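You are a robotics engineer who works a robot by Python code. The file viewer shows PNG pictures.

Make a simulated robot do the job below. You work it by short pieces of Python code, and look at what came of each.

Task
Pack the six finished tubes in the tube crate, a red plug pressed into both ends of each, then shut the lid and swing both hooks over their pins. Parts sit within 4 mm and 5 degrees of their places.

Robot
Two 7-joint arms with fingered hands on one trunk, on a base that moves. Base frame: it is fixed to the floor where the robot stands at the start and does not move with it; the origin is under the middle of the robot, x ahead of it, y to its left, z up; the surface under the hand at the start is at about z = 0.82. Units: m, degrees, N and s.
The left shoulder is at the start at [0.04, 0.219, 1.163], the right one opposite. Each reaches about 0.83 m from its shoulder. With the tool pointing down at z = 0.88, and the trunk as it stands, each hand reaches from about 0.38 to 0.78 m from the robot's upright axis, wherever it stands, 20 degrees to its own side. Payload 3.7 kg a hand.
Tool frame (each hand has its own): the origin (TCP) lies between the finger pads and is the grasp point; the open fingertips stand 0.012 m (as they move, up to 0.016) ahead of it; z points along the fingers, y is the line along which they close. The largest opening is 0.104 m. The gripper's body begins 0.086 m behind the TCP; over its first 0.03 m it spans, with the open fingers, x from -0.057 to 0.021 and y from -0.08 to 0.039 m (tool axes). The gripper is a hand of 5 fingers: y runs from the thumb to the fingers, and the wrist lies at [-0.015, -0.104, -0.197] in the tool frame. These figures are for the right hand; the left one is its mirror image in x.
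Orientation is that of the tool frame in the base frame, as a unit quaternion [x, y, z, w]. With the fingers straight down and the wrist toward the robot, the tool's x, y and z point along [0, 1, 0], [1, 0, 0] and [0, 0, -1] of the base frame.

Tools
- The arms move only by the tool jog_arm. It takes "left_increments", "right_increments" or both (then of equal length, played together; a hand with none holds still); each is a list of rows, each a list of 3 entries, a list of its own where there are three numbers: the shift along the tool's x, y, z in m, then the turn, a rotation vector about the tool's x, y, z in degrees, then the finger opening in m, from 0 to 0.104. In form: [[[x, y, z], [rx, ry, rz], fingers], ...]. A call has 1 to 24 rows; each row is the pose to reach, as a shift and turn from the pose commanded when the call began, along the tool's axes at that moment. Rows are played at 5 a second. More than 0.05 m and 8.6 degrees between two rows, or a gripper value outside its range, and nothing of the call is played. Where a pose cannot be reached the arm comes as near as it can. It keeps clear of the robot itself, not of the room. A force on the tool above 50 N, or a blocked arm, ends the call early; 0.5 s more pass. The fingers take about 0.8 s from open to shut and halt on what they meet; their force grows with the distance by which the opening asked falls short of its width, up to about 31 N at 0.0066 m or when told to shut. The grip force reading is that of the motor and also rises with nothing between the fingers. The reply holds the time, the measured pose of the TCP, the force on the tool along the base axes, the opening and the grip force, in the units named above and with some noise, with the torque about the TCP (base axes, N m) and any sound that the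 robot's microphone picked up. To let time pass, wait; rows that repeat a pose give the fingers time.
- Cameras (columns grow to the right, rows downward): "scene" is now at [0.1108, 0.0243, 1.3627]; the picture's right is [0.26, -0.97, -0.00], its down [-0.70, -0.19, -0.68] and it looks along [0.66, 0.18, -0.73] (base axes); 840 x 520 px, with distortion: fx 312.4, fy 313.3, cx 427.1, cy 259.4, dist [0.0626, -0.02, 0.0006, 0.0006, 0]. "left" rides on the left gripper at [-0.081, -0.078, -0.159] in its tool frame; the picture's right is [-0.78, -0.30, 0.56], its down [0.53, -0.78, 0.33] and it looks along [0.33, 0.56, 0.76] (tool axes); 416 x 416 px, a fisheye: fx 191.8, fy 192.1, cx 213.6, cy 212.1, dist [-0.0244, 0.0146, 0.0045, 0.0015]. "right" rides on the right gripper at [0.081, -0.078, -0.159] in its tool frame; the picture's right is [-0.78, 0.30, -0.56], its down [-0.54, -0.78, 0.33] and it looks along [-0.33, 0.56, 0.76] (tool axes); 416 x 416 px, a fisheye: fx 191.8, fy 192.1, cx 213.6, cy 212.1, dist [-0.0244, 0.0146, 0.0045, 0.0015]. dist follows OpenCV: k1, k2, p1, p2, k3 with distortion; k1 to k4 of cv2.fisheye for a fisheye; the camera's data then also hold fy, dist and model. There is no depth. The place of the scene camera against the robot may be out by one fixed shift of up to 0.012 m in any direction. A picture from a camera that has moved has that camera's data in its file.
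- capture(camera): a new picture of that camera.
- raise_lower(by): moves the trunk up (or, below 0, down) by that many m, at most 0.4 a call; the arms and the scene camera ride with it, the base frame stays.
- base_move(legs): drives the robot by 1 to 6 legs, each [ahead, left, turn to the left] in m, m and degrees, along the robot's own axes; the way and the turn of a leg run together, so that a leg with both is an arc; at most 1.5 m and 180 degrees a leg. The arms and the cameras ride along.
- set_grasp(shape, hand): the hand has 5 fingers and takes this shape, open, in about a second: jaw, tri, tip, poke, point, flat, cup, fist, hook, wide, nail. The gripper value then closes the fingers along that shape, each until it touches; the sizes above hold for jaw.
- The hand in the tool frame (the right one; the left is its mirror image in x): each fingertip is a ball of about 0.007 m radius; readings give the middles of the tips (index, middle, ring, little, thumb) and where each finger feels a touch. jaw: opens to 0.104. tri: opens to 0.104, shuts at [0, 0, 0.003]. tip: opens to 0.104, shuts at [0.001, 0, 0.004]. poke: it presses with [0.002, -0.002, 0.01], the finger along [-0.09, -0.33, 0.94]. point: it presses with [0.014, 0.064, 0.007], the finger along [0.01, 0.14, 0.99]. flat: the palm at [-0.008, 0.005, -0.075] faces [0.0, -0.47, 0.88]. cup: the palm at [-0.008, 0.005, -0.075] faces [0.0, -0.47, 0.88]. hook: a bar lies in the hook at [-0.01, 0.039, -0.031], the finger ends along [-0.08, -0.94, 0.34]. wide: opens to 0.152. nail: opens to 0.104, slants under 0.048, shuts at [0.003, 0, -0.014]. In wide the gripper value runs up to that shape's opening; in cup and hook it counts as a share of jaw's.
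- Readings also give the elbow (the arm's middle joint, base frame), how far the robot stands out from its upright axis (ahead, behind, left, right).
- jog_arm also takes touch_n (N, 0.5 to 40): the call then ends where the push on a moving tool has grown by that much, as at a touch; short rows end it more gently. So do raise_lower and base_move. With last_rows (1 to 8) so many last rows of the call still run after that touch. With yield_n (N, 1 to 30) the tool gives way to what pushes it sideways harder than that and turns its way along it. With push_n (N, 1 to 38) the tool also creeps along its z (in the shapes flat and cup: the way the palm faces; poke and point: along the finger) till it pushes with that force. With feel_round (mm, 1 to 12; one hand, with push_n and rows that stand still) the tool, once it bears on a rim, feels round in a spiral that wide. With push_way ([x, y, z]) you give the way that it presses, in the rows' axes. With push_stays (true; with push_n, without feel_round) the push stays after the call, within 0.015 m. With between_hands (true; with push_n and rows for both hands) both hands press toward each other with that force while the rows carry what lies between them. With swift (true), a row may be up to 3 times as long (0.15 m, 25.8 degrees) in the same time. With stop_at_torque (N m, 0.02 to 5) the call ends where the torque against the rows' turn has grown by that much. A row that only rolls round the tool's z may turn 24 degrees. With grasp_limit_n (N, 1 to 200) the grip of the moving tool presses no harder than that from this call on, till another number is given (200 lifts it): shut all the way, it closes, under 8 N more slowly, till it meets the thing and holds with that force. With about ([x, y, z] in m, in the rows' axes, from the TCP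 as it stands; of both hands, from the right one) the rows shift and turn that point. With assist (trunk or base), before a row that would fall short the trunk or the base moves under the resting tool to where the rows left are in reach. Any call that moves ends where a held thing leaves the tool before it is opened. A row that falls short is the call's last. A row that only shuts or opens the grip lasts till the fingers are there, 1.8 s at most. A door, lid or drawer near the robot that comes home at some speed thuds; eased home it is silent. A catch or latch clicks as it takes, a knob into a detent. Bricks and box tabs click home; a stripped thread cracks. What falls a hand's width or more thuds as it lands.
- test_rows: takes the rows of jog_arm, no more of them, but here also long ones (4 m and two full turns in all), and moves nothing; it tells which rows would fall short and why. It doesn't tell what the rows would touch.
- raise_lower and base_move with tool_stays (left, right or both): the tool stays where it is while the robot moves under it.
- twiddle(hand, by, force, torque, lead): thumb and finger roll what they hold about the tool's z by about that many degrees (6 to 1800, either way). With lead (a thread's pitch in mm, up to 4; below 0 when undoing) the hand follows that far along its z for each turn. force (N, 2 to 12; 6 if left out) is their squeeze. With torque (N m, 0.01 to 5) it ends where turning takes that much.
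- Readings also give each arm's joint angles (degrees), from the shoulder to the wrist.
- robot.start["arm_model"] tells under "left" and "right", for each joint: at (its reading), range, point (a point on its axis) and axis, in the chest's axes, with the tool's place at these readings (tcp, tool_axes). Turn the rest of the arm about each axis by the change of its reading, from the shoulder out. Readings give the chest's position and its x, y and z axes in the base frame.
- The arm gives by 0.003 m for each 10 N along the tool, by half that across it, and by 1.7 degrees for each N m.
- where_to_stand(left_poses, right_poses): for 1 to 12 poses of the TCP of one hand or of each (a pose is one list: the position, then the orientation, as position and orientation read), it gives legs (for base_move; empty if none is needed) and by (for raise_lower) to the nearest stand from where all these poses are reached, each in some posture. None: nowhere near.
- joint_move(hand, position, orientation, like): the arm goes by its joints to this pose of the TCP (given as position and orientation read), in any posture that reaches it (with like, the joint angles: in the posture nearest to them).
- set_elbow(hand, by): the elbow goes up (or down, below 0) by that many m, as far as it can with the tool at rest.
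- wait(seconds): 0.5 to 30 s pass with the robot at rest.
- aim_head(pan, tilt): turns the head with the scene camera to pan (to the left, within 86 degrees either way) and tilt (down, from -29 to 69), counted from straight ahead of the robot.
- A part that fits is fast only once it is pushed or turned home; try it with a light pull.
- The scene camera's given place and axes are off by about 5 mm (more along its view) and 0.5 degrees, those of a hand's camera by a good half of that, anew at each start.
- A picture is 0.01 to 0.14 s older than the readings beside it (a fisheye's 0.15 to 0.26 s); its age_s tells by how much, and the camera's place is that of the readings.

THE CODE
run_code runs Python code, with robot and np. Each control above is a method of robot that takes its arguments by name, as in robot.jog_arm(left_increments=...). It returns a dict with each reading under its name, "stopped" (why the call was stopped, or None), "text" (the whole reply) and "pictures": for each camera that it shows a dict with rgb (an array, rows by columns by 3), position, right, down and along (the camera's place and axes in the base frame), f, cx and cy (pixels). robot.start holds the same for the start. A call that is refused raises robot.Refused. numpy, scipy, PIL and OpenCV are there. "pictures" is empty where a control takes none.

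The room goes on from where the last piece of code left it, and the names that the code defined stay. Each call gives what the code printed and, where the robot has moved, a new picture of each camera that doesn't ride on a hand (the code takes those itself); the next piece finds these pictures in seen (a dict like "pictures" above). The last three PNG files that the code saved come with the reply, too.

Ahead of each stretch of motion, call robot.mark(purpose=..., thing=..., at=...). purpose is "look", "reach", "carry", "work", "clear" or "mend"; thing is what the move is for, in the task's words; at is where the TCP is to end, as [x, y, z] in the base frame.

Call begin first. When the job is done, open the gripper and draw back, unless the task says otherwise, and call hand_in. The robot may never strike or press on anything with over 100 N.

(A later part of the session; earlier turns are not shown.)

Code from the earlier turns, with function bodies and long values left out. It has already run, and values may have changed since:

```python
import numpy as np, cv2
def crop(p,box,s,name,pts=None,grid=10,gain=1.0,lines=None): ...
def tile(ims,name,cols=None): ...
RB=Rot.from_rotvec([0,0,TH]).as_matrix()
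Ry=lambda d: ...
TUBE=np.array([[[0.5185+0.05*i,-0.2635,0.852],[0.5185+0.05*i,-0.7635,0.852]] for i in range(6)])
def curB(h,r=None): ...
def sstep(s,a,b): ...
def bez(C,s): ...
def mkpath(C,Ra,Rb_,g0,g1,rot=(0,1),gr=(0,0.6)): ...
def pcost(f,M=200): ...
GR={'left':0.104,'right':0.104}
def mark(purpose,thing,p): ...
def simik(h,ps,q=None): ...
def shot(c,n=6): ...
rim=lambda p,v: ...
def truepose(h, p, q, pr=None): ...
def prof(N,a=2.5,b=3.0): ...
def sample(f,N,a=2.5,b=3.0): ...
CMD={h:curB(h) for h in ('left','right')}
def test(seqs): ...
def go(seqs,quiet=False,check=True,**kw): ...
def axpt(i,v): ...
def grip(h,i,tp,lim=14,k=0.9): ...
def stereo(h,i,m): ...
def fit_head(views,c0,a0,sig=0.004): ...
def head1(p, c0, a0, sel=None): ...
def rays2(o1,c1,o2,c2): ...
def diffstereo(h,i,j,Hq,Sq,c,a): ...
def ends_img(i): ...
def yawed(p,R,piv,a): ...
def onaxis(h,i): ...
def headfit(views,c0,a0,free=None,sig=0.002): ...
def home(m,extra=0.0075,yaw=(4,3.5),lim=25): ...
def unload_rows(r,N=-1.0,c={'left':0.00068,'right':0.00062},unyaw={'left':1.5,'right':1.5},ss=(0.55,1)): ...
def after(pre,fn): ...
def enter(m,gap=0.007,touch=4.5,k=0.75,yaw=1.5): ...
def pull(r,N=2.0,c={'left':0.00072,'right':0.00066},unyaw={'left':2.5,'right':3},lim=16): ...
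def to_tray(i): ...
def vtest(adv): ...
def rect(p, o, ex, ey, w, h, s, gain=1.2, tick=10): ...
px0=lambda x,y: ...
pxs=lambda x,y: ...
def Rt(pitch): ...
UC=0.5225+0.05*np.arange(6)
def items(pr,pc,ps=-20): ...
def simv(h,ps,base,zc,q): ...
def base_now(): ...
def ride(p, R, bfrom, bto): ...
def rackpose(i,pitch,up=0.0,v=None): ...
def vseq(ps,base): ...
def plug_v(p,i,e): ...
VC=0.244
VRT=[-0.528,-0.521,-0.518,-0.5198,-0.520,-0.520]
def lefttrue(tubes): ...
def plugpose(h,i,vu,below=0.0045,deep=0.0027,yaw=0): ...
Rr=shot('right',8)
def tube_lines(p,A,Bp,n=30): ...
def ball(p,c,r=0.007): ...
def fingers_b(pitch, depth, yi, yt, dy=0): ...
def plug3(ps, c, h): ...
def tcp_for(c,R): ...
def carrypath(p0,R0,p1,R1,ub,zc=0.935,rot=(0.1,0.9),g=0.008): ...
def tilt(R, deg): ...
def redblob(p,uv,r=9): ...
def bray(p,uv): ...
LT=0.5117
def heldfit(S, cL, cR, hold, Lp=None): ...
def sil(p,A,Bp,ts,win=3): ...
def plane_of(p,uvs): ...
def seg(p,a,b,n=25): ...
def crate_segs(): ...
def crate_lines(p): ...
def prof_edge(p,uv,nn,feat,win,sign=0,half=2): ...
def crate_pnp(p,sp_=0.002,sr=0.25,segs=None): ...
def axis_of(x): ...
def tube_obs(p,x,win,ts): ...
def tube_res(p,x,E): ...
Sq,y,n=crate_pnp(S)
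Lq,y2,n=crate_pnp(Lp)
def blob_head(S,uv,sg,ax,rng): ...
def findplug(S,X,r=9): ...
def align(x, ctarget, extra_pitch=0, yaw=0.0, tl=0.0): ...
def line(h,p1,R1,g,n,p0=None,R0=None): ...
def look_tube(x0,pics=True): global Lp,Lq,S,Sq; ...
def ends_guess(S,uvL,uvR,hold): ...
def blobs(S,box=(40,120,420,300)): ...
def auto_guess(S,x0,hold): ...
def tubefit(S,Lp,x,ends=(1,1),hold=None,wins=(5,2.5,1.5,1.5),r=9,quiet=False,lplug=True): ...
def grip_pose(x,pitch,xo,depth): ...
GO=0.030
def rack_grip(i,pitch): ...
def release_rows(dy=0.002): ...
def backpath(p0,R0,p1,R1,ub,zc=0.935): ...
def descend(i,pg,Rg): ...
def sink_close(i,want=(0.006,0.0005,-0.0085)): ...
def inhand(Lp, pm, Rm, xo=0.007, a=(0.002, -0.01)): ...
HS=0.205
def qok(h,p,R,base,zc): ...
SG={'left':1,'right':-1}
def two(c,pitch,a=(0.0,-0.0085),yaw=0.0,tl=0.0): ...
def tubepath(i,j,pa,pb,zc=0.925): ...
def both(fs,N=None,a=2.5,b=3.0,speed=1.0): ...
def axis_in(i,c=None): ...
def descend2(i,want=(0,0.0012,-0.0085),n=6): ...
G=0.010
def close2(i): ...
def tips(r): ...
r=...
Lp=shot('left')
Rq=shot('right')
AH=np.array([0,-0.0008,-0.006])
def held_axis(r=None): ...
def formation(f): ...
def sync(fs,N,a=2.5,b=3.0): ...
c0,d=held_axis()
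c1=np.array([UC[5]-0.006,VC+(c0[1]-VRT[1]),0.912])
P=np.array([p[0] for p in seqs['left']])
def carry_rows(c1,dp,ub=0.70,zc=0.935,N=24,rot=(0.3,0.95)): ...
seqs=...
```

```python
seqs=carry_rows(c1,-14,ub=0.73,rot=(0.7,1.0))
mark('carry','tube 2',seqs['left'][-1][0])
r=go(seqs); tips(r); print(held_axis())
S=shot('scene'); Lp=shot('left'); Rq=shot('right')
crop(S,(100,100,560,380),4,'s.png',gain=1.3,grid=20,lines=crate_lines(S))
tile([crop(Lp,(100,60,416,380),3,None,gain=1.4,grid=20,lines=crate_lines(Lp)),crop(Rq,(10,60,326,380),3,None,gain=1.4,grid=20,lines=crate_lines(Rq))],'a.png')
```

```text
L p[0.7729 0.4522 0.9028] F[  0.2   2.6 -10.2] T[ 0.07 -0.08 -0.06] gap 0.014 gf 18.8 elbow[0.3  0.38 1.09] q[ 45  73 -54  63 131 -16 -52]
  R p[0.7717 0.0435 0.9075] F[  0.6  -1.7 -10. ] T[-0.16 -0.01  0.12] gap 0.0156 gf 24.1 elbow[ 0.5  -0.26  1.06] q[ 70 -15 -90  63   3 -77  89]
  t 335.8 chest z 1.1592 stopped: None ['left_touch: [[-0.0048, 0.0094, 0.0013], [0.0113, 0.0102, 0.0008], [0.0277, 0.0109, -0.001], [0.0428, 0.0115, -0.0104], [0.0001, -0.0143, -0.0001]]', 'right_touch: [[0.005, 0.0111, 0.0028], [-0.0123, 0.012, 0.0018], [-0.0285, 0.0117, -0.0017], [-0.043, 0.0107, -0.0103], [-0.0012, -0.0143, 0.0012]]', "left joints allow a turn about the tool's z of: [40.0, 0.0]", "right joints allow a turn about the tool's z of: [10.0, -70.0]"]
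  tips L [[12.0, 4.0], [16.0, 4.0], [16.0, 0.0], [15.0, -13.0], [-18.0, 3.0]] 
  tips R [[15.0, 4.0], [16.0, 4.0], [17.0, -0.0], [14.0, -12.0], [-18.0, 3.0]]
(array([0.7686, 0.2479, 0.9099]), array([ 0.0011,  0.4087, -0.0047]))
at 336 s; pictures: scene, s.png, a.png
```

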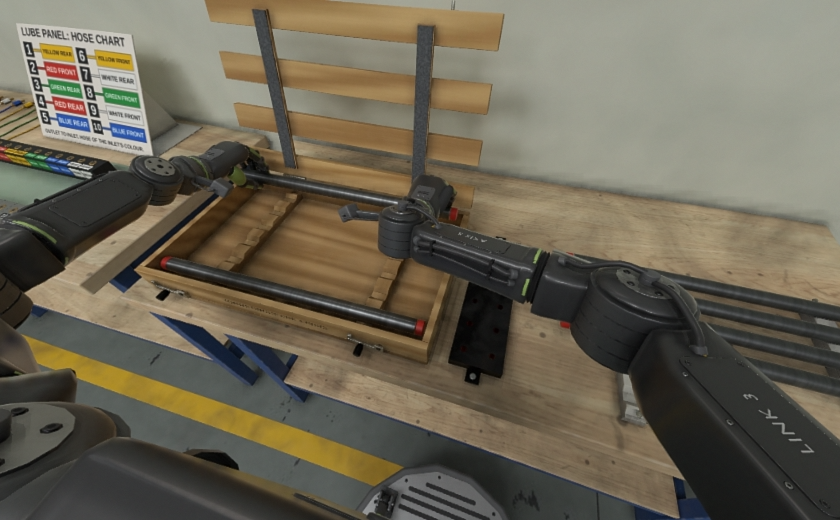

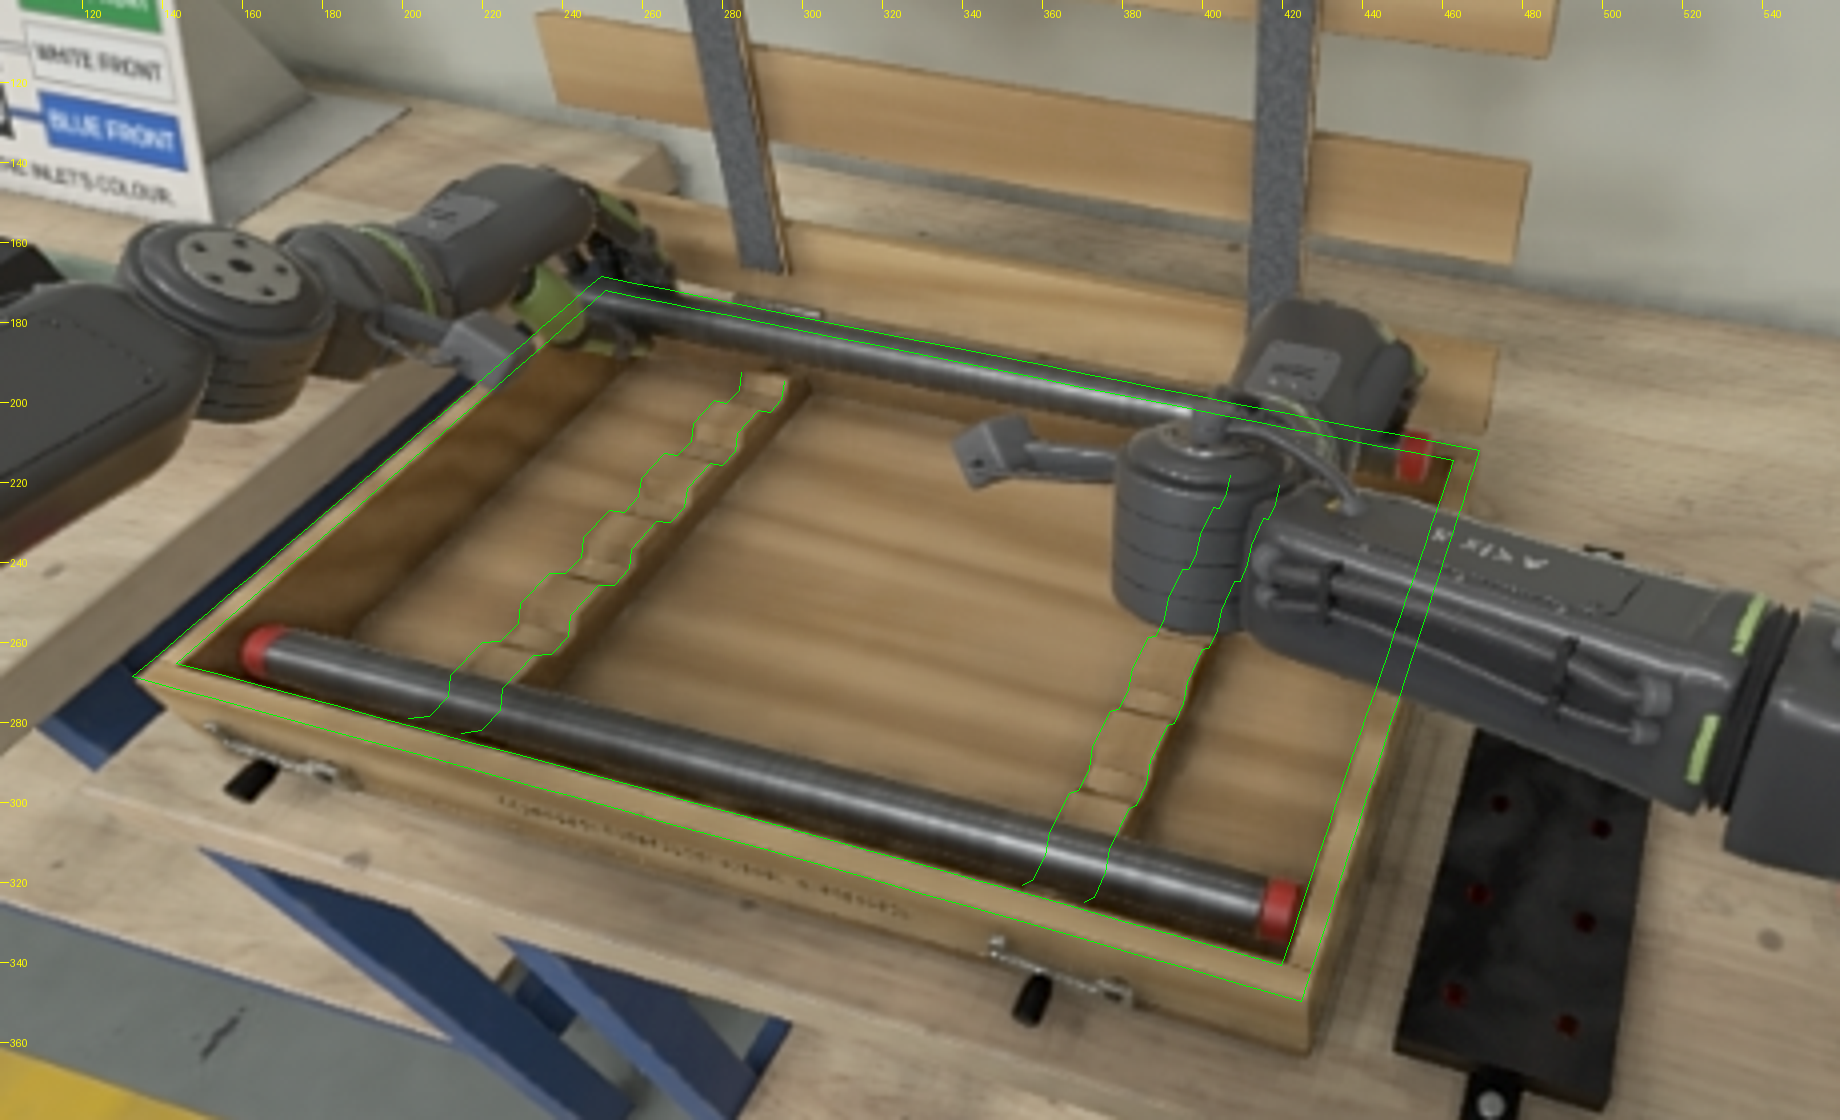

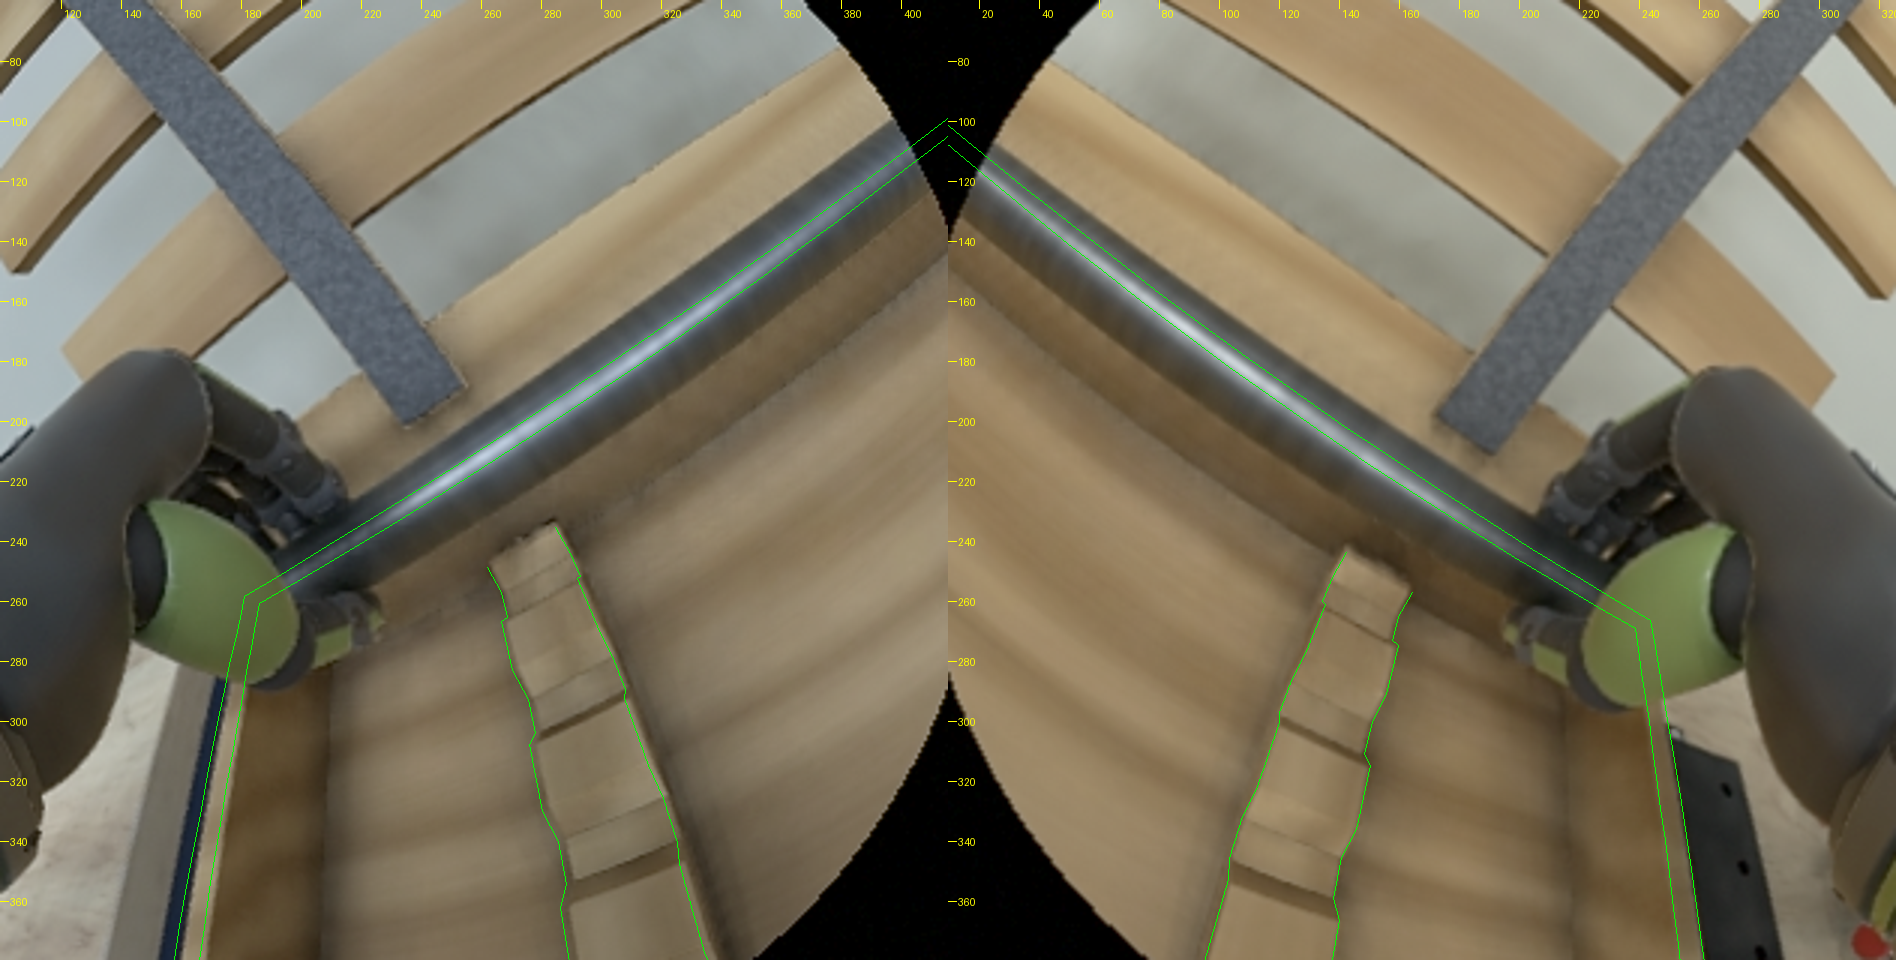

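```python
def hover_check(show=True):
    global S,Lp,Rq,Sq,Lq,Rr
    S=shot('scene'); Lp=shot('left'); Rq=shot('right'); Sq,y,n=crate_pnp(S); c,d=held_axis(); ax=d/np.linalg.norm(d); o=RB.T@Sq['position']
    print('scene corr',(RB.T@y[:3]*1000).round(1),n,'hands give centre',c.round(4),'yaw,tilt',np.degrees([-ax[0],ax[2]]).round(2))
    for sg in (1,-1):
        try:
            X=c+sg*ax*LT/2; uv,n=findplug(Sq,X+sg*ax*0.005,7)
            if n<15: print(' end',sg,'hidden'); continue
            for k in range(2): X,n=head1(Sq,X,-sg*ax)
            Y,miss=rays2(c,c+ax,o,X); print(' end',sg,'-> centre v',round(Y[1]-sg*LT/2,4),'miss',round(miss*1000,1),'n',n)
        except Exception as e: print(' end',sg,'hidden')
    for h,p in (('left',Lp),('right',Rq)):
        q,y,n=crate_pnp(p,segs=crate_segs()+BAT); print(' ',h,'true-read',((truepose(h,p,q)[0]-curB(h)[0])*1000).round(1),n)
    return c,ax
BAT=[((u+0.014,v,0.857),(u+0.036,v,0.857)) for u in UC[:-1] for v in (0.0675,0.0975,0.39,0.42)]+[((u+s*0.014,v,0.857),(u+s*0.014,v+0.03,0.857)) for u in UC for s in (1,-1) for v in (0.0675,0.39)]
c,ax=hover_check()
```

```text
scene corr [-0.9  0.2  1.4] 142 hands give centre [0.7686 0.2479 0.9099] yaw,tilt [-0.15 -0.66]
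 end 1 hidden
 end -1 -> centre v 0.2482 miss 0.2 n 72
  left true-read [0.1 1.2 0.9] 22
  right true-read [ 0.3 -0.3  0.8] 28
at 336 s; pictures: none, as the robot has not moved
```

```python
def lower2(j,du=0.0,dv=0.0,zt=0.8590,n=8,touch=15,thing=''):
    c,d=held_axis(); seqs={}
    for h in SG:
        pm,Rm=curB(h); a=pm+Rm@AH; pc,Rc=CMD[h]
        sh=np.array([UC[j]+du-a[0],VC+dv-c[1],zt-a[2]])
        seqs[h]=sample(mkpath([pc,pc+sh*[1,1,0.2],pc+sh*[1,1,0.5],pc+sh],Rc,Rc,G,G),n,a=2,b=3)
    mark('carry',thing,seqs['left'][-1][0])
    r=go(seqs,touch_n=touch); tips(r); print(held_axis()); return r
r=lower2(5,du=-0.004,thing='tube 2')
Lp=shot('left'); Rq=shot('right')
tile([crop(Lp,(130,150,330,350),4,None,gain=1.4,grid=20),crop(Rq,(96,150,296,350),4,None,gain=1.4,grid=20)],'a.png')
```

```text
L p[0.7727 0.4464 0.8581] F[ 4.6  3.  -3.2] T[ 0.21  0.01 -0.15] gap 0.0141 gf 19.1 elbow[0.31 0.37 1.06] q[ 36  67 -44  58 135 -16 -63]
  R p[0.7744 0.037  0.8572] F[ 3.  -1.  -3.4] T[-0.24  0.02  0.14] gap 0.0156 gf 23.7 elbow[ 0.49 -0.25  1.04] q[ 65 -15 -93  58  -2 -72  93]
  t 338.8 chest z 1.1605 stopped: None ['left_touch: [[-0.0065, 0.0103, 0.0011], [0.0109, 0.0111, 0.0013], [0.0274, 0.0124, -0.0006], [0.0429, 0.0126, -0.0107], [-0.0005, -0.0123, -0.0009]]', 'right_touch: [[0.0056, 0.0118, 0.0017], [-0.0111, 0.0115, 0.0023], [-0.0278, 0.0121, -0.0007], [-0.042, 0.012, -0.0113], [-0.0001, -0.0138, 0.0005]]', "left joints allow a turn about the tool's z of: [30.0, -10.0]", "right joints allow a turn about the tool's z of: [10.0, -70.0]"]
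  tips L [[13.0, 5.0], [16.0, 4.0], [17.0, 0.0], [17.0, -12.0], [-16.0, 3.0]] 
  tips R [[15.0, 4.0], [16.0, 4.0], [18.0, -0.0], [16.0, -13.0], [-16.0, 2.0]]
(array([0.7698, 0.2417, 0.8624]), array([-0.0017,  0.4094,  0.0009]))
at 339 s; pictures: scene, a.png
```

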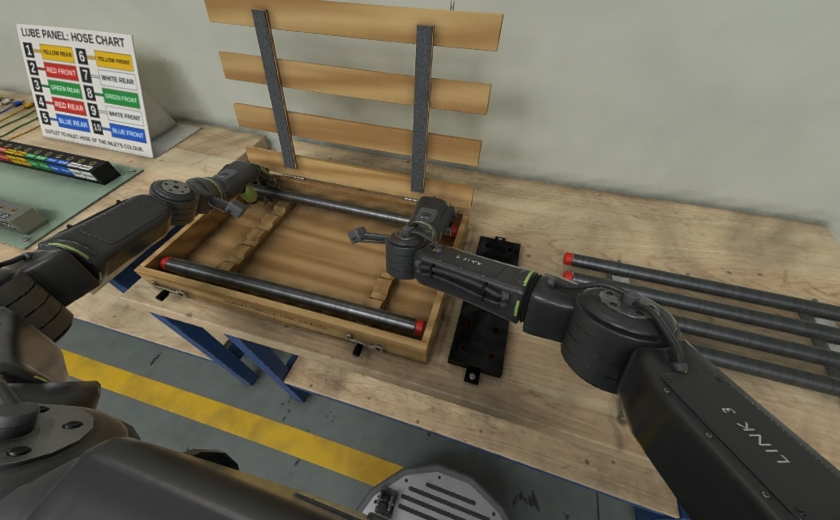

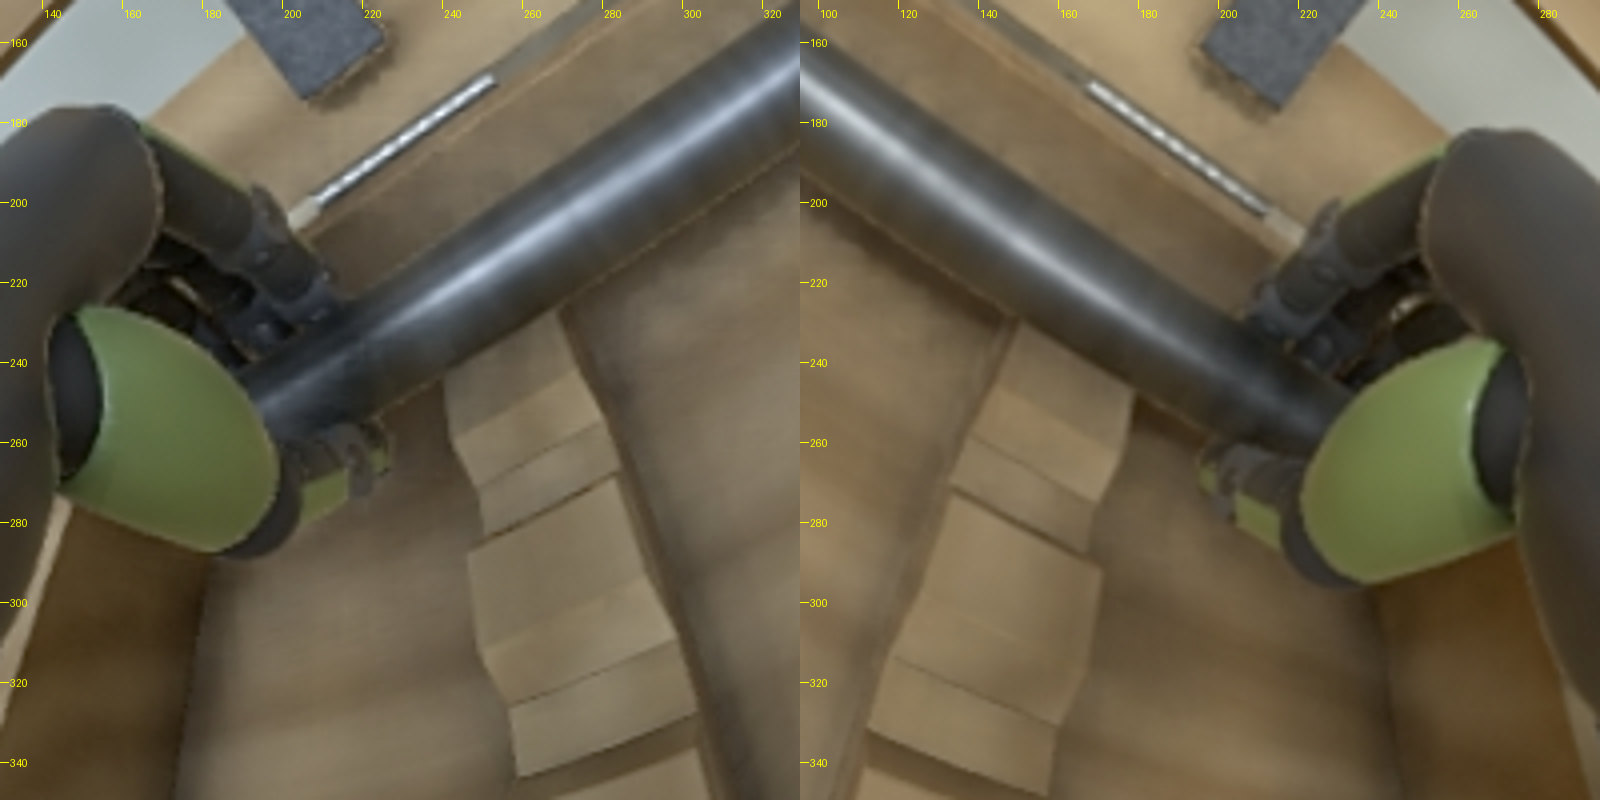

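```python
def release2(thing,dy=-0.001):
    seqs={h:[(CMD[h][0]+CMD[h][1]@np.array([0,y*dy,z]),CMD[h][1],g) for y,z,g in ((0.5,-0.002,0.018),(1,-0.006,0.024),(1,-0.013,0.029))] for h in SG}
    mark('clear',thing,seqs['left'][-1][0]); return go(seqs)
def back_rows(i,pitch,ub=0.70,zc=0.93,N=24,rot=(0.03,0.35),up=0.034):
    TG=two(axpt(i,VRT[i]),pitch,a=(0.0012,-0.0085)); fs={}
    for h in SG:
        p0,R0=CMD[h]; pg,R1=TG[h]; p1=pg-R1[:,2]*up; o=SG[h]*HS
        C=[p0,p0-R0[:,2]*0.09,[p0[0]-0.02,p0[1]-0.01,zc+0.005],[ub,0.0+o,zc],[ub,-0.28+o,zc],[p1[0],p1[1]+0.015,zc],p1-R1[:,2]*0.05,p1]
        fs[h]=mkpath([np.array(c,float) for c in C],R0,R1,GR[h],GO,rot=rot,gr=(0,0.3))
    seqs=sync(fs,N,a=3.5,b=3.5)
    for h in SG: seqs[h]=[(p,R,GO if abs(GR[h]-GO)>0.003 else GR[h]) for p,R,g in seqs[h]]
    return seqs
GO=0.029
r=release2('tube 2')
seqs=back_rows(2,-17)
P=np.array([p[0] for p in seqs['left']]); print(np.c_[P,np.r_[np.linalg.norm(P[0]-CMD['left'][0]),np.linalg.norm(np.diff(P,axis=0),axis=1)]].round(3)); print(test(seqs))
for h in SG:
    q=simik(h,seqs[h]); print(h,np.abs(np.diff(q[:,:7],axis=0)).max(0).round(0),q[-1].round(1))
```

```text
L p[0.7626 0.4465 0.8677] F[ 1.  -0.2  2.3] T[ 0.03 -0.04 -0.02] gap 0.0335 gf 0.1 elbow[0.3  0.38 1.07] q[ 35  70 -45  62 135 -15 -60]
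  R p[0.766  0.0377 0.8659] F[1.5 0.8 1.7] T[ 0.   -0.04  0.  ] gap 0.0325 gf 0.1 elbow[ 0.49 -0.25  1.03] q[ 66 -15 -92  60  -1 -74  92]
  t 340.0 chest z 1.1592 stopped: None ['left_touch: [[-0.006, 0.0179, 0.0072], [0.0108, 0.0181, 0.0064], -, -, -]', 'right_touch: [[0.0058, 0.018, 0.0054], [-0.0107, 0.0166, 0.0055], -, -, -]', "left joints allow a turn about the tool's z of: [40.0, -10.0]", "right joints allow a turn about the tool's z of: [10.0, -70.0]"]
[[ 0.757  0.445  0.877  0.008]
 [ 0.747  0.443  0.894  0.02 ]
 [ 0.736  0.427  0.916  0.03 ]
 [ 0.728  0.388  0.926  0.041]
 [ 0.723  0.347  0.93   0.041]
 [ 0.718  0.307  0.931  0.041]
 [ 0.714  0.266  0.932  0.041]
 [ 0.709  0.225  0.932  0.041]
 [ 0.704  0.184  0.932  0.041]
 [ 0.698  0.143  0.931  0.041]
 [ 0.693  0.103  0.931  0.041]
 [ 0.687  0.062  0.93   0.041]
 [ 0.68   0.021  0.93   0.041]
 [ 0.673 -0.019  0.929  0.041]
 [ 0.666 -0.06   0.928  0.041]
 [ 0.658 -0.1    0.927  0.041]
 [ 0.65  -0.14   0.926  0.041]
 [ 0.641 -0.18   0.924  0.041]
 [ 0.631 -0.22   0.921  0.041]
 [ 0.621 -0.26   0.917  0.041]
 [ 0.611 -0.295  0.907  0.038]
 [ 0.609 -0.312  0.888  0.025]
 [ 0.612 -0.313  0.877  0.012]
 [ 0.612 -0.313  0.875  0.001]]
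every row is in reach
left [11.  7. 13.  9. 28.  8. 30.] [  58.2  -13.   -86.5   87.4    3.5 -101.2   87.5    0.     0.5   -0.     1. ]
right [ 8.  8. 10. 10. 29.  8. 31.] [ 65.3  95.5 -92.6  86.5 137.3 -12.9 -48.4   0.    0.2  -0.7   1.2]
at 340 s; pictures: scene
```

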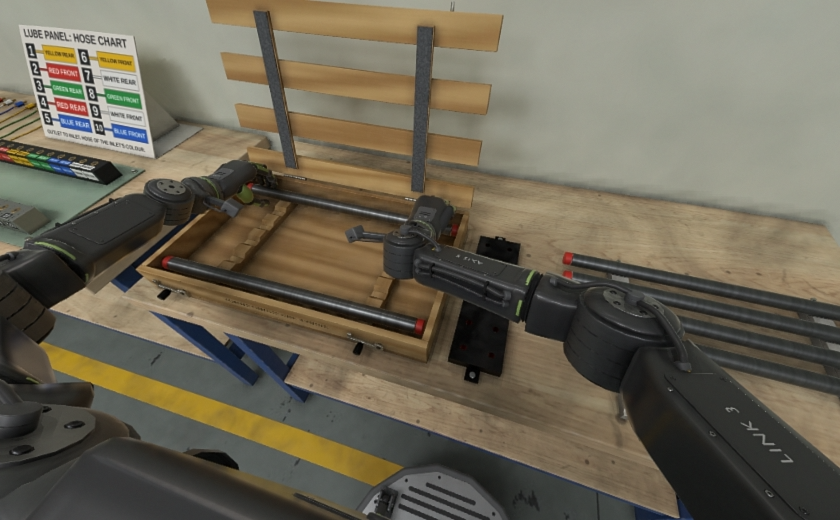

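```python
mark('reach','tube 3',seqs['left'][-1][0])
r=go(seqs)
def rack_check(i):
    global S,Lp,Rq
    S=shot('scene'); Lp=shot('left'); Rq=shot('right'); print(axis_in(i))
    tile([crop(Lp,(130,120,350,330),4,None,gain=1.4,lines=tube_lines(Lp,TUBE[i,0],TUBE[i,1])),crop(Rq,(76,120,296,330),4,None,gain=1.4,lines=tube_lines(Rq,TUBE[i,0],TUBE[i,1]))],'a.png')
    crop(S,(120,130,480,370),5,'s.png',gain=1.3,grid=20)
rack_check(2)
```

```text
L p[ 0.6108 -0.312   0.8761] F[ 0.7  0.3 -1. ] T[-0.03 -0.01 -0.03] gap 0.0302 gf 0.0 elbow[ 0.49 -0.    1.02] q[  64  -12  -91   90   10 -101   94]
  R p[ 0.6117 -0.7224  0.8771] F[-0.7  0.2 -0.1] T[0.03 0.05 0.  ] gap 0.0314 gf 0.1 elbow[ 0.2  -0.67  1.16] q[ 72  96 -97  88 127 -13 -39]
  t 345.2 chest z 1.1593 stopped: None ["left joints allow a turn about the tool's z of: [170.0, -20.0]", "right joints allow a turn about the tool's z of: [0.0, 0.0]"]
{'left': array([-0.0009,  0.0016,  0.0264]), 'right': array([-0.0007,  0.0017,  0.0275])}
at 345 s; pictures: scene, a.png, s.png
```

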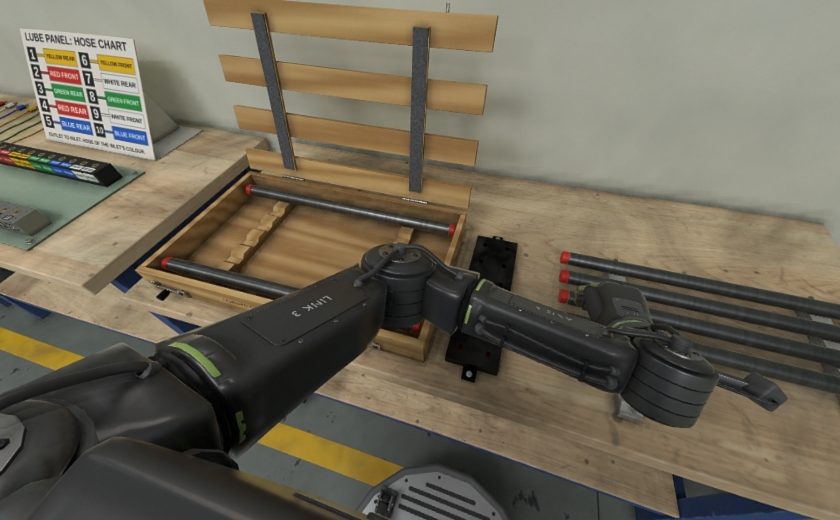

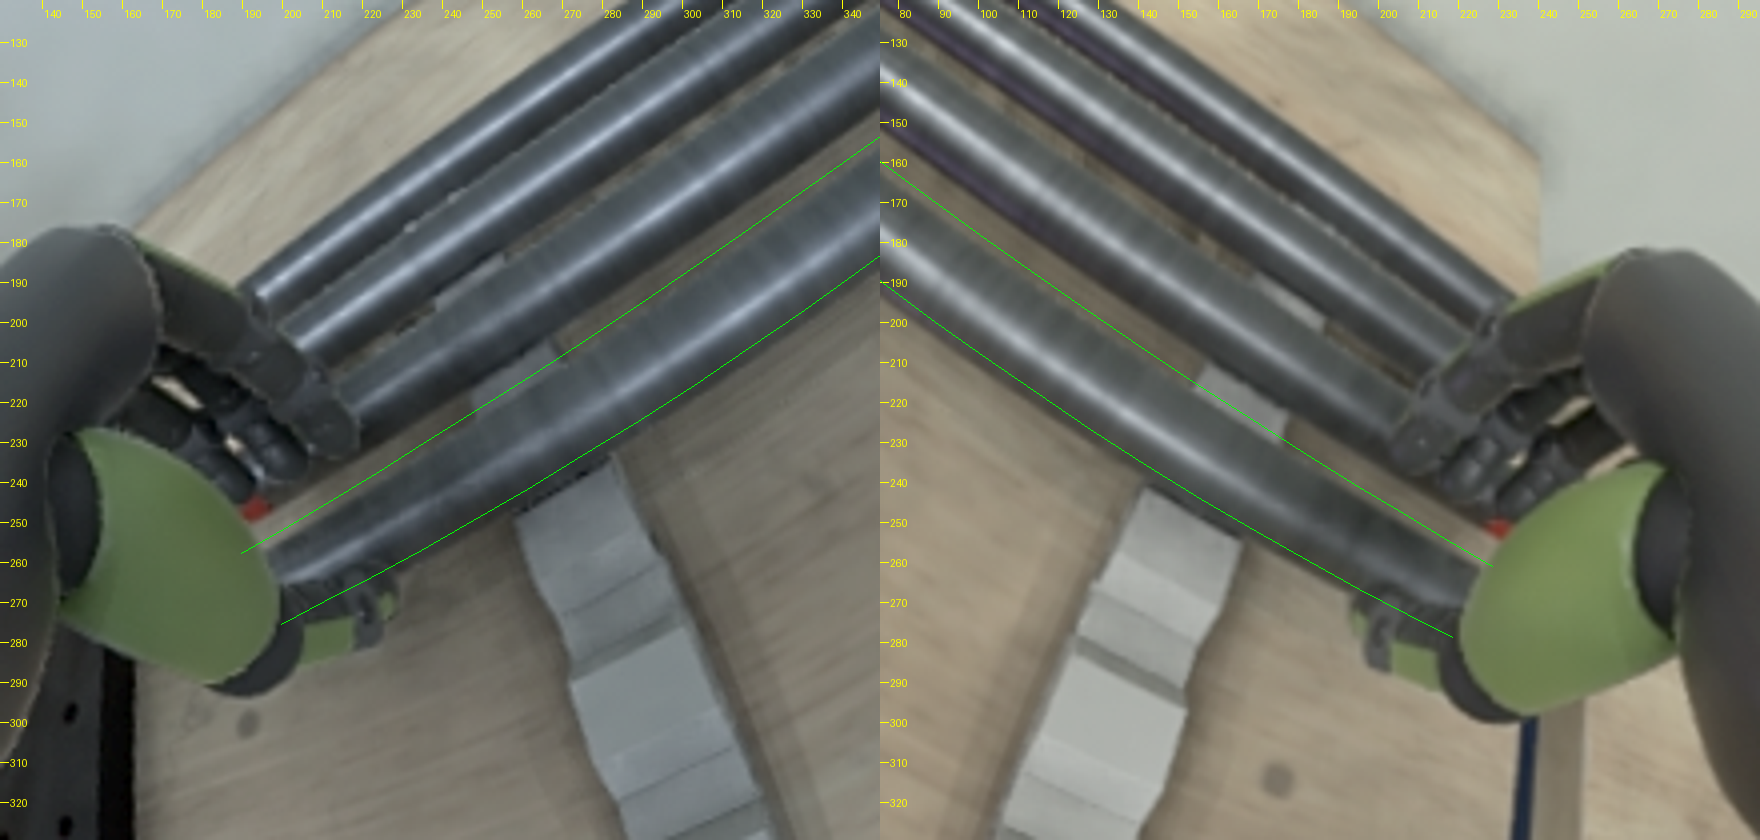

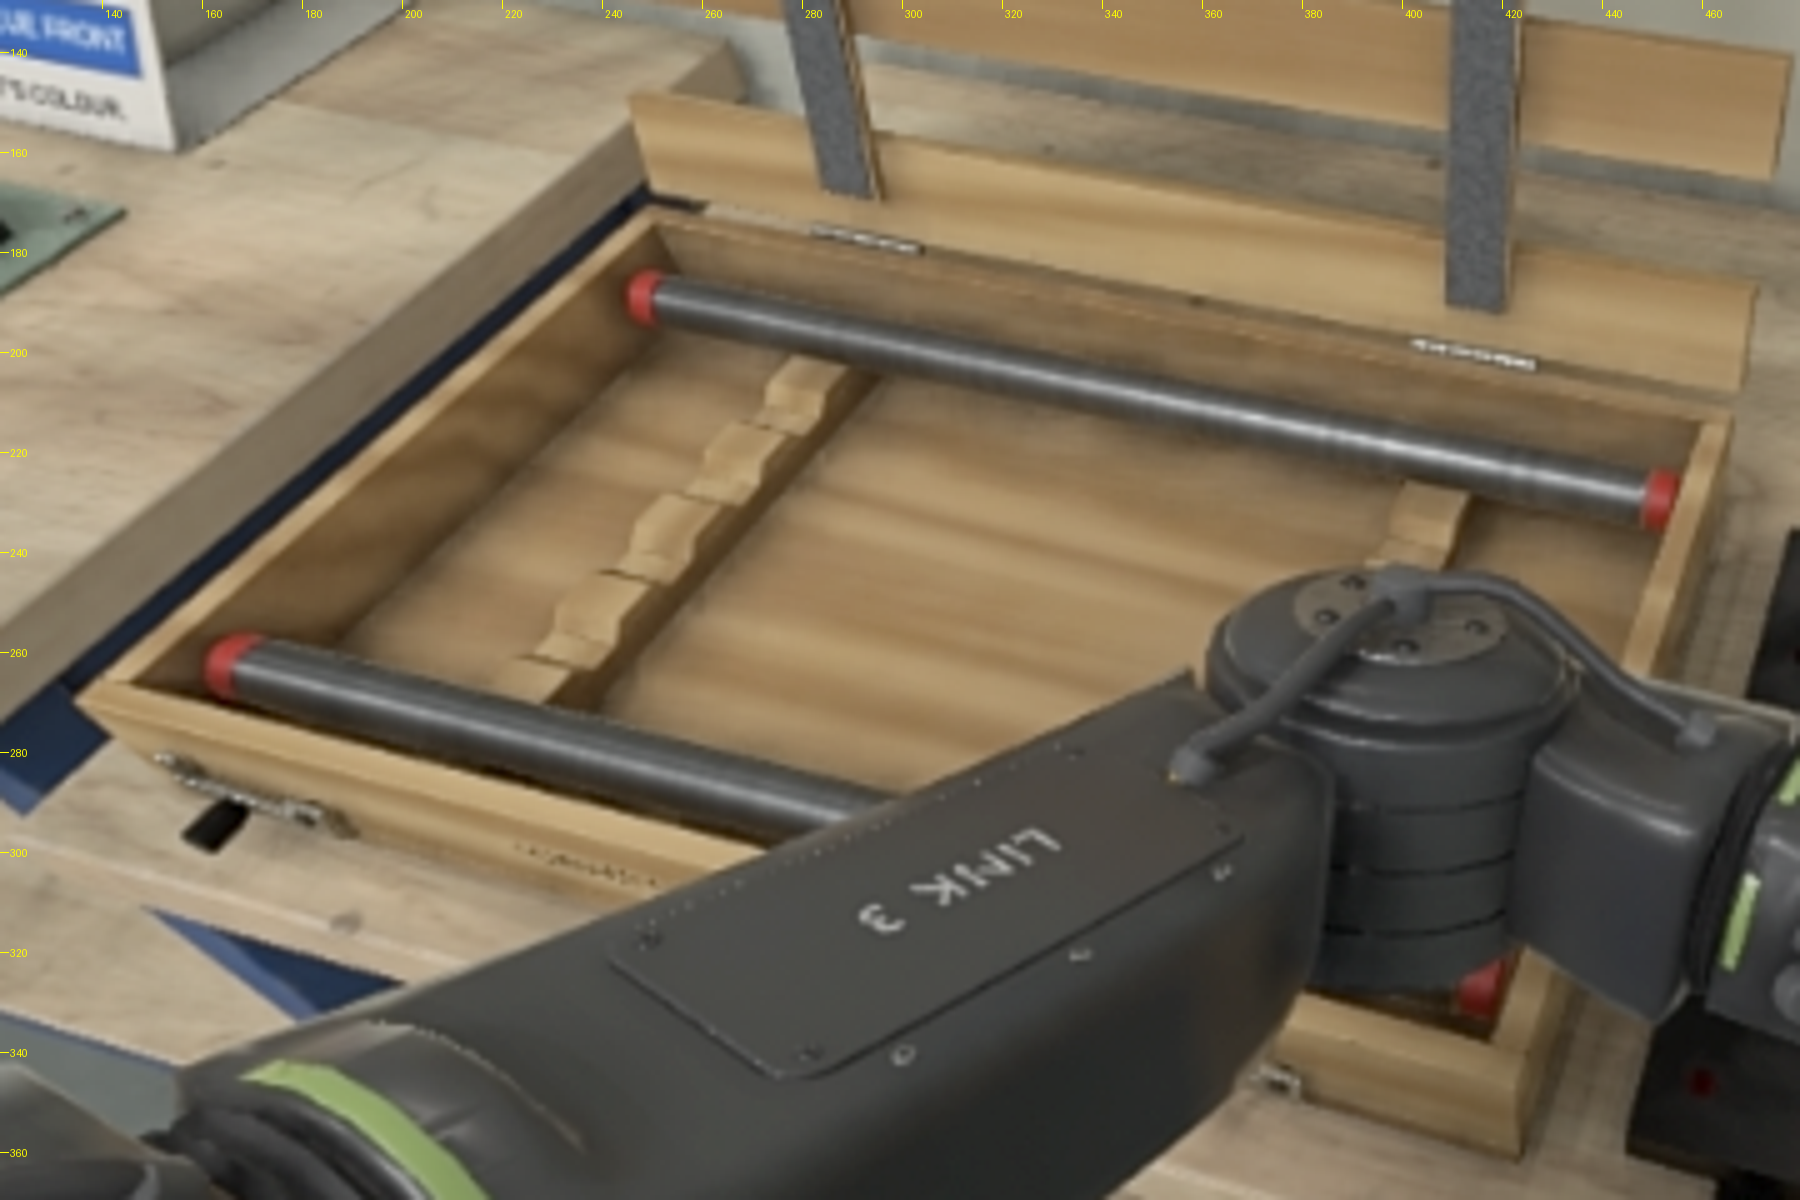

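```python
r=descend2(2)
A=axis_in(2)
if r['stopped'] is None and all(-0.011<A[h][2]<-0.0063 and abs(A[h][1])<0.003 for h in SG):
    r=close2(2); tips(r); print(axis_in(2))
```

```text
L p[ 0.6196 -0.3131  0.8497] F[-0.5  1.4  4.2] T[ 0.03  0.01 -0.04] gap 0.0265 gf 11.3 elbow[ 0.49 -0.    1.01] q[ 62 -12 -93  85   8 -96  94]
  R p[ 0.6225 -0.7229  0.8458] F[0.1 0.3 1.2] T[-0.07  0.03  0.03] gap 0.0258 gf 10.6 elbow[ 0.22 -0.68  1.15] q[  75   92 -106   84  147  -10  -59]
  t 347.5 chest z 1.1592 stopped: stopped in row 6 (left hand): the force on the tool changed by as much as was asked; the commanded pose now lies on the row's line, as far along as the tool got ['left_touch: [[-0.0055, 0.0134, 0.0044], [0.0108, 0.0136, 0.0035], [0.0275, 0.0133, -0.0002], -, [0.0002, -0.0128, 0.0017]]', 'right_touch: [[0.0063, 0.0142, 0.0018], [-0.0112, 0.0145, 0.0017], [-0.0277, 0.0146, 0.0002], [-0.0431, 0.0124, -0.0106], [0.0, -0.0121, 0.0009]]', "left joints allow a turn about the tool's z of: [90.0, -20.0]", "right joints allow a turn about the tool's z of: [0.0, -10.0]", "stopped in row 6 (left hand): the force on the tool changed by as much as was asked; the commanded pose now lies on the row's line, as far along as the tool got"]
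{'left': array([ 0.0001,  0.0008, -0.0014]), 'right': array([-0.0001,  0.0005, -0.0056])}
at 348 s; pictures: scene
```

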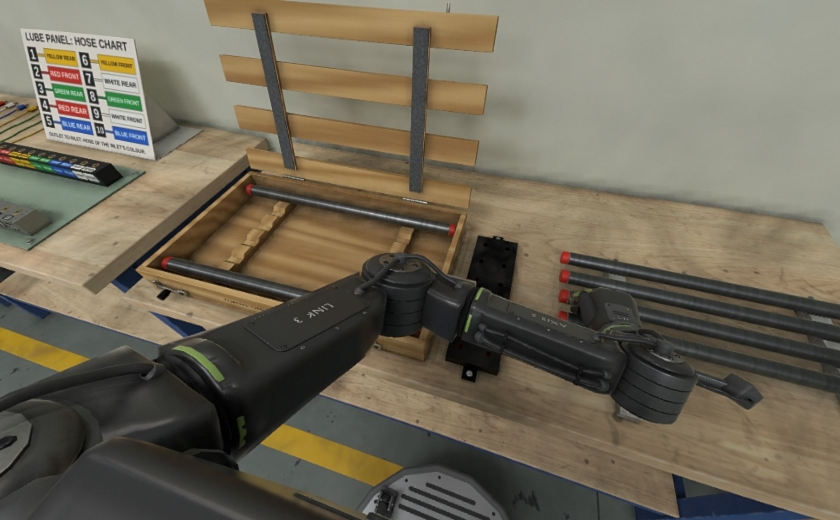

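```python
A=axis_in(2); seqs={}
for h in SG:
    pm,Rm=curB(h); pc,Rc=CMD[h]; d=Rm@(A[h]-np.array([0,0.0015,-0.0085])); print(h,pc-pm,d)
    seqs[h]=[(pc,Rc,0.030),(pc+d*0.5,Rc,0.030),(pc+d,Rc,0.030),(pc+d,Rc,0.030)]
mark('mend','tube 3: sink the fingers fully',seqs['left'][-1][0])
r=go(seqs); A=axis_in(2); print(A); tips(r)
```

```text
left [0. 0. 0.] [ 0.0014  0.     -0.007 ]
right [0. 0. 0.] [-0.0001 -0.0001 -0.0031]
  L p[ 0.6213 -0.3135  0.8418] F[-2.2  0.2  3.4] T[ 0.02 -0.15  0.07] gap 0.0301 gf 0.1 elbow[ 0.48 -0.    1.01] q[ 61 -12 -94  84   7 -96  95]
  R p[ 0.6208 -0.7213  0.8413] F[-1.6  0.4  1.1] T[-0.03 -0.09 -0.03] gap 0.0291 gf 0.1 elbow[ 0.22 -0.67  1.15] q[  75   92 -106   84  148   -9  -60]
  t 350.1 chest z 1.1592 stopped: None ['left_touch: [-, [0.0106, 0.0408, -0.0008], -, -, -]', 'right_touch: [-, [-0.0112, 0.041, -0.0012], -, -, -]', "left joints allow a turn about the tool's z of: [90.0, -20.0]", "right joints allow a turn about the tool's z of: [0.0, -10.0]"]
{'left': array([ 0.0004,  0.0015, -0.0095]), 'right': array([-0.0017,  0.0034, -0.0094])}
  tips L [[22.0, 4.0], [20.0, 3.0], [22.0, 1.0], [24.0, -12.0], [-22.0, 3.0]] 
  tips R [[21.0, 4.0], [21.0, 4.0], [24.0, 1.0], [24.0, -12.0], [-22.0, 2.0]]
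at 350 s; pictures: scene
```

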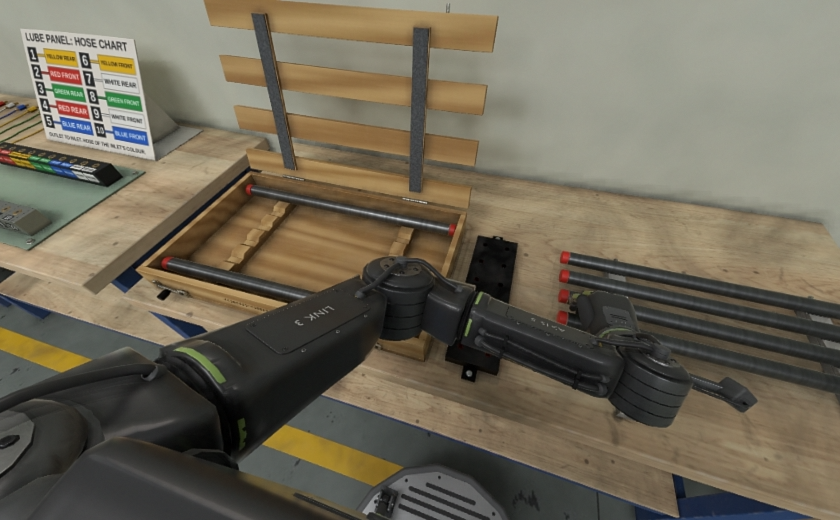

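```python
r=close2(2); tips(r); print(axis_in(2))
def carry_rows(i,j,dp,ub=0.70,zc=0.935,rot=(0.6,1.0),du=-0.001,zh=0.912):
    c0,d=held_axis(); c1=np.array([UC[j]+du,VC+(c0[1]-VRT[i])-0.002,zh])
    lead={h:[(CMD[h][0]+[0,0,z],CMD[h][1],G) for z in (0.001,0.004)] for h in SG}
    C=[c0,[c0[0],c0[1],zc+0.04],[c0[0]+0.3*(ub-c0[0]),c0[1]+0.02,zc+0.005],[ub,-0.28,zc],[ub,0.0,zc],[c1[0],c1[1]-0.02,zc],[c1[0],c1[1],zc],c1]
    fs=formation(lambda s:(bez(C,s),dp*sstep(s,*rot)))
    fs={h:(lambda s,f=f:(f(s)[0]+[0,0,0.004*(1-s)],)+f(s)[1:]) for h,f in fs.items()}
    seqs=sync(fs,22,a=3,b=3)
    return {h:lead[h]+seqs[h] for h in SG}
def show(seqs):
    P=np.array([p[0] for p in seqs['left']]); print(np.c_[P,np.r_[np.linalg.norm(P[0]-CMD['left'][0]),np.linalg.norm(np.diff(P,axis=0),axis=1)]].round(3)[[0,1,2,3,4,5,6,12,18,19,20,21,22,23]]); print(test(seqs))
    for h in SG:
        q=simik(h,seqs[h]); print(h,np.abs(np.diff(q[:,:7],axis=0)).max(0).round(0),q[-1].round(1))
seqs=carry_rows(2,4,-2,ub=0.72); show(seqs)
```

```text
L p[ 0.6237 -0.3129  0.8386] F[ 3.1  0.6 -0.3] T[ 0.11  0.02 -0.12] gap 0.0166 gf 7.0 elbow[ 0.48 -0.    1.01] q[ 61 -12 -94  84   8 -96  95]
  R p[ 0.6239 -0.7205  0.8416] F[2.  1.  0.1] T[-0.08 -0.01  0.06] gap 0.0191 gf 6.9 elbow[ 0.22 -0.67  1.15] q[  75   92 -106   84  148   -9  -60]
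  t 351.4 chest z 1.1595 stopped: None ['left_mean force: [1.34, 0.09, 0.94]', 'left_touch: [[-0.0053, 0.0117, -0.0009], [0.0108, 0.0109, 0.0009], [0.0274, 0.0133, -0.0028], [0.0422, 0.0148, -0.0105], [-0.0004, -0.0115, -0.003]]', 'right_mean force: [1.18, 0.28, 0.62]', 'right_touch: [[0.006, 0.0119, -0.0001], [-0.0107, 0.011, 0.0011], [-0.0281, 0.0117, -0.0014], [-0.042, 0.0121, -0.0109], [0.0003, -0.0124, -0.0009]]', "left joints allow a turn about the tool's z of: [90.0, -20.0]", "right joints allow a turn about the tool's z of: [0.0, -10.0]"]
  tips L [[15.0, 4.0], [15.0, 3.0], [18.0, -0.0], [19.0, -12.0], [-14.0, 3.0]] 
  tips R [[16.0, 4.0], [17.0, 4.0], [18.0, -0.0], [17.0, -12.0], [-17.0, 2.0]]
{'left': array([-0.0001,  0.0001, -0.0132]), 'right': array([-0.0026,  0.0004, -0.01  ])}
[[ 0.621 -0.313  0.844  0.001]
 [ 0.621 -0.313  0.847  0.003]
 [ 0.621 -0.313  0.857  0.01 ]
 [ 0.622 -0.312  0.882  0.025]
 [ 0.631 -0.296  0.917  0.039]
 [ 0.645 -0.258  0.933  0.044]
 [ 0.657 -0.215  0.938  0.045]
 [ 0.701  0.048  0.937  0.045]
 [ 0.719  0.315  0.932  0.045]
 [ 0.72   0.359  0.93   0.045]
 [ 0.721  0.403  0.927  0.044]
 [ 0.721  0.437  0.922  0.034]
 [ 0.721  0.447  0.911  0.015]
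 [ 0.721  0.447  0.909  0.002]]
every row is in reach
left [ 4.  8.  3.  9. 19.  8. 21.] [ 56.   80.2 -68.4  69.6 113.7 -23.4 -28.8   0.    0.3   0.4   1.1]
right [ 2.  8.  8.  9. 21.  8. 23.] [ 70.1 -13.9 -85.1  69.4  13.  -84.2  83.3   0.    0.5  -0.3   1.1]
at 351 s; pictures: scene
```

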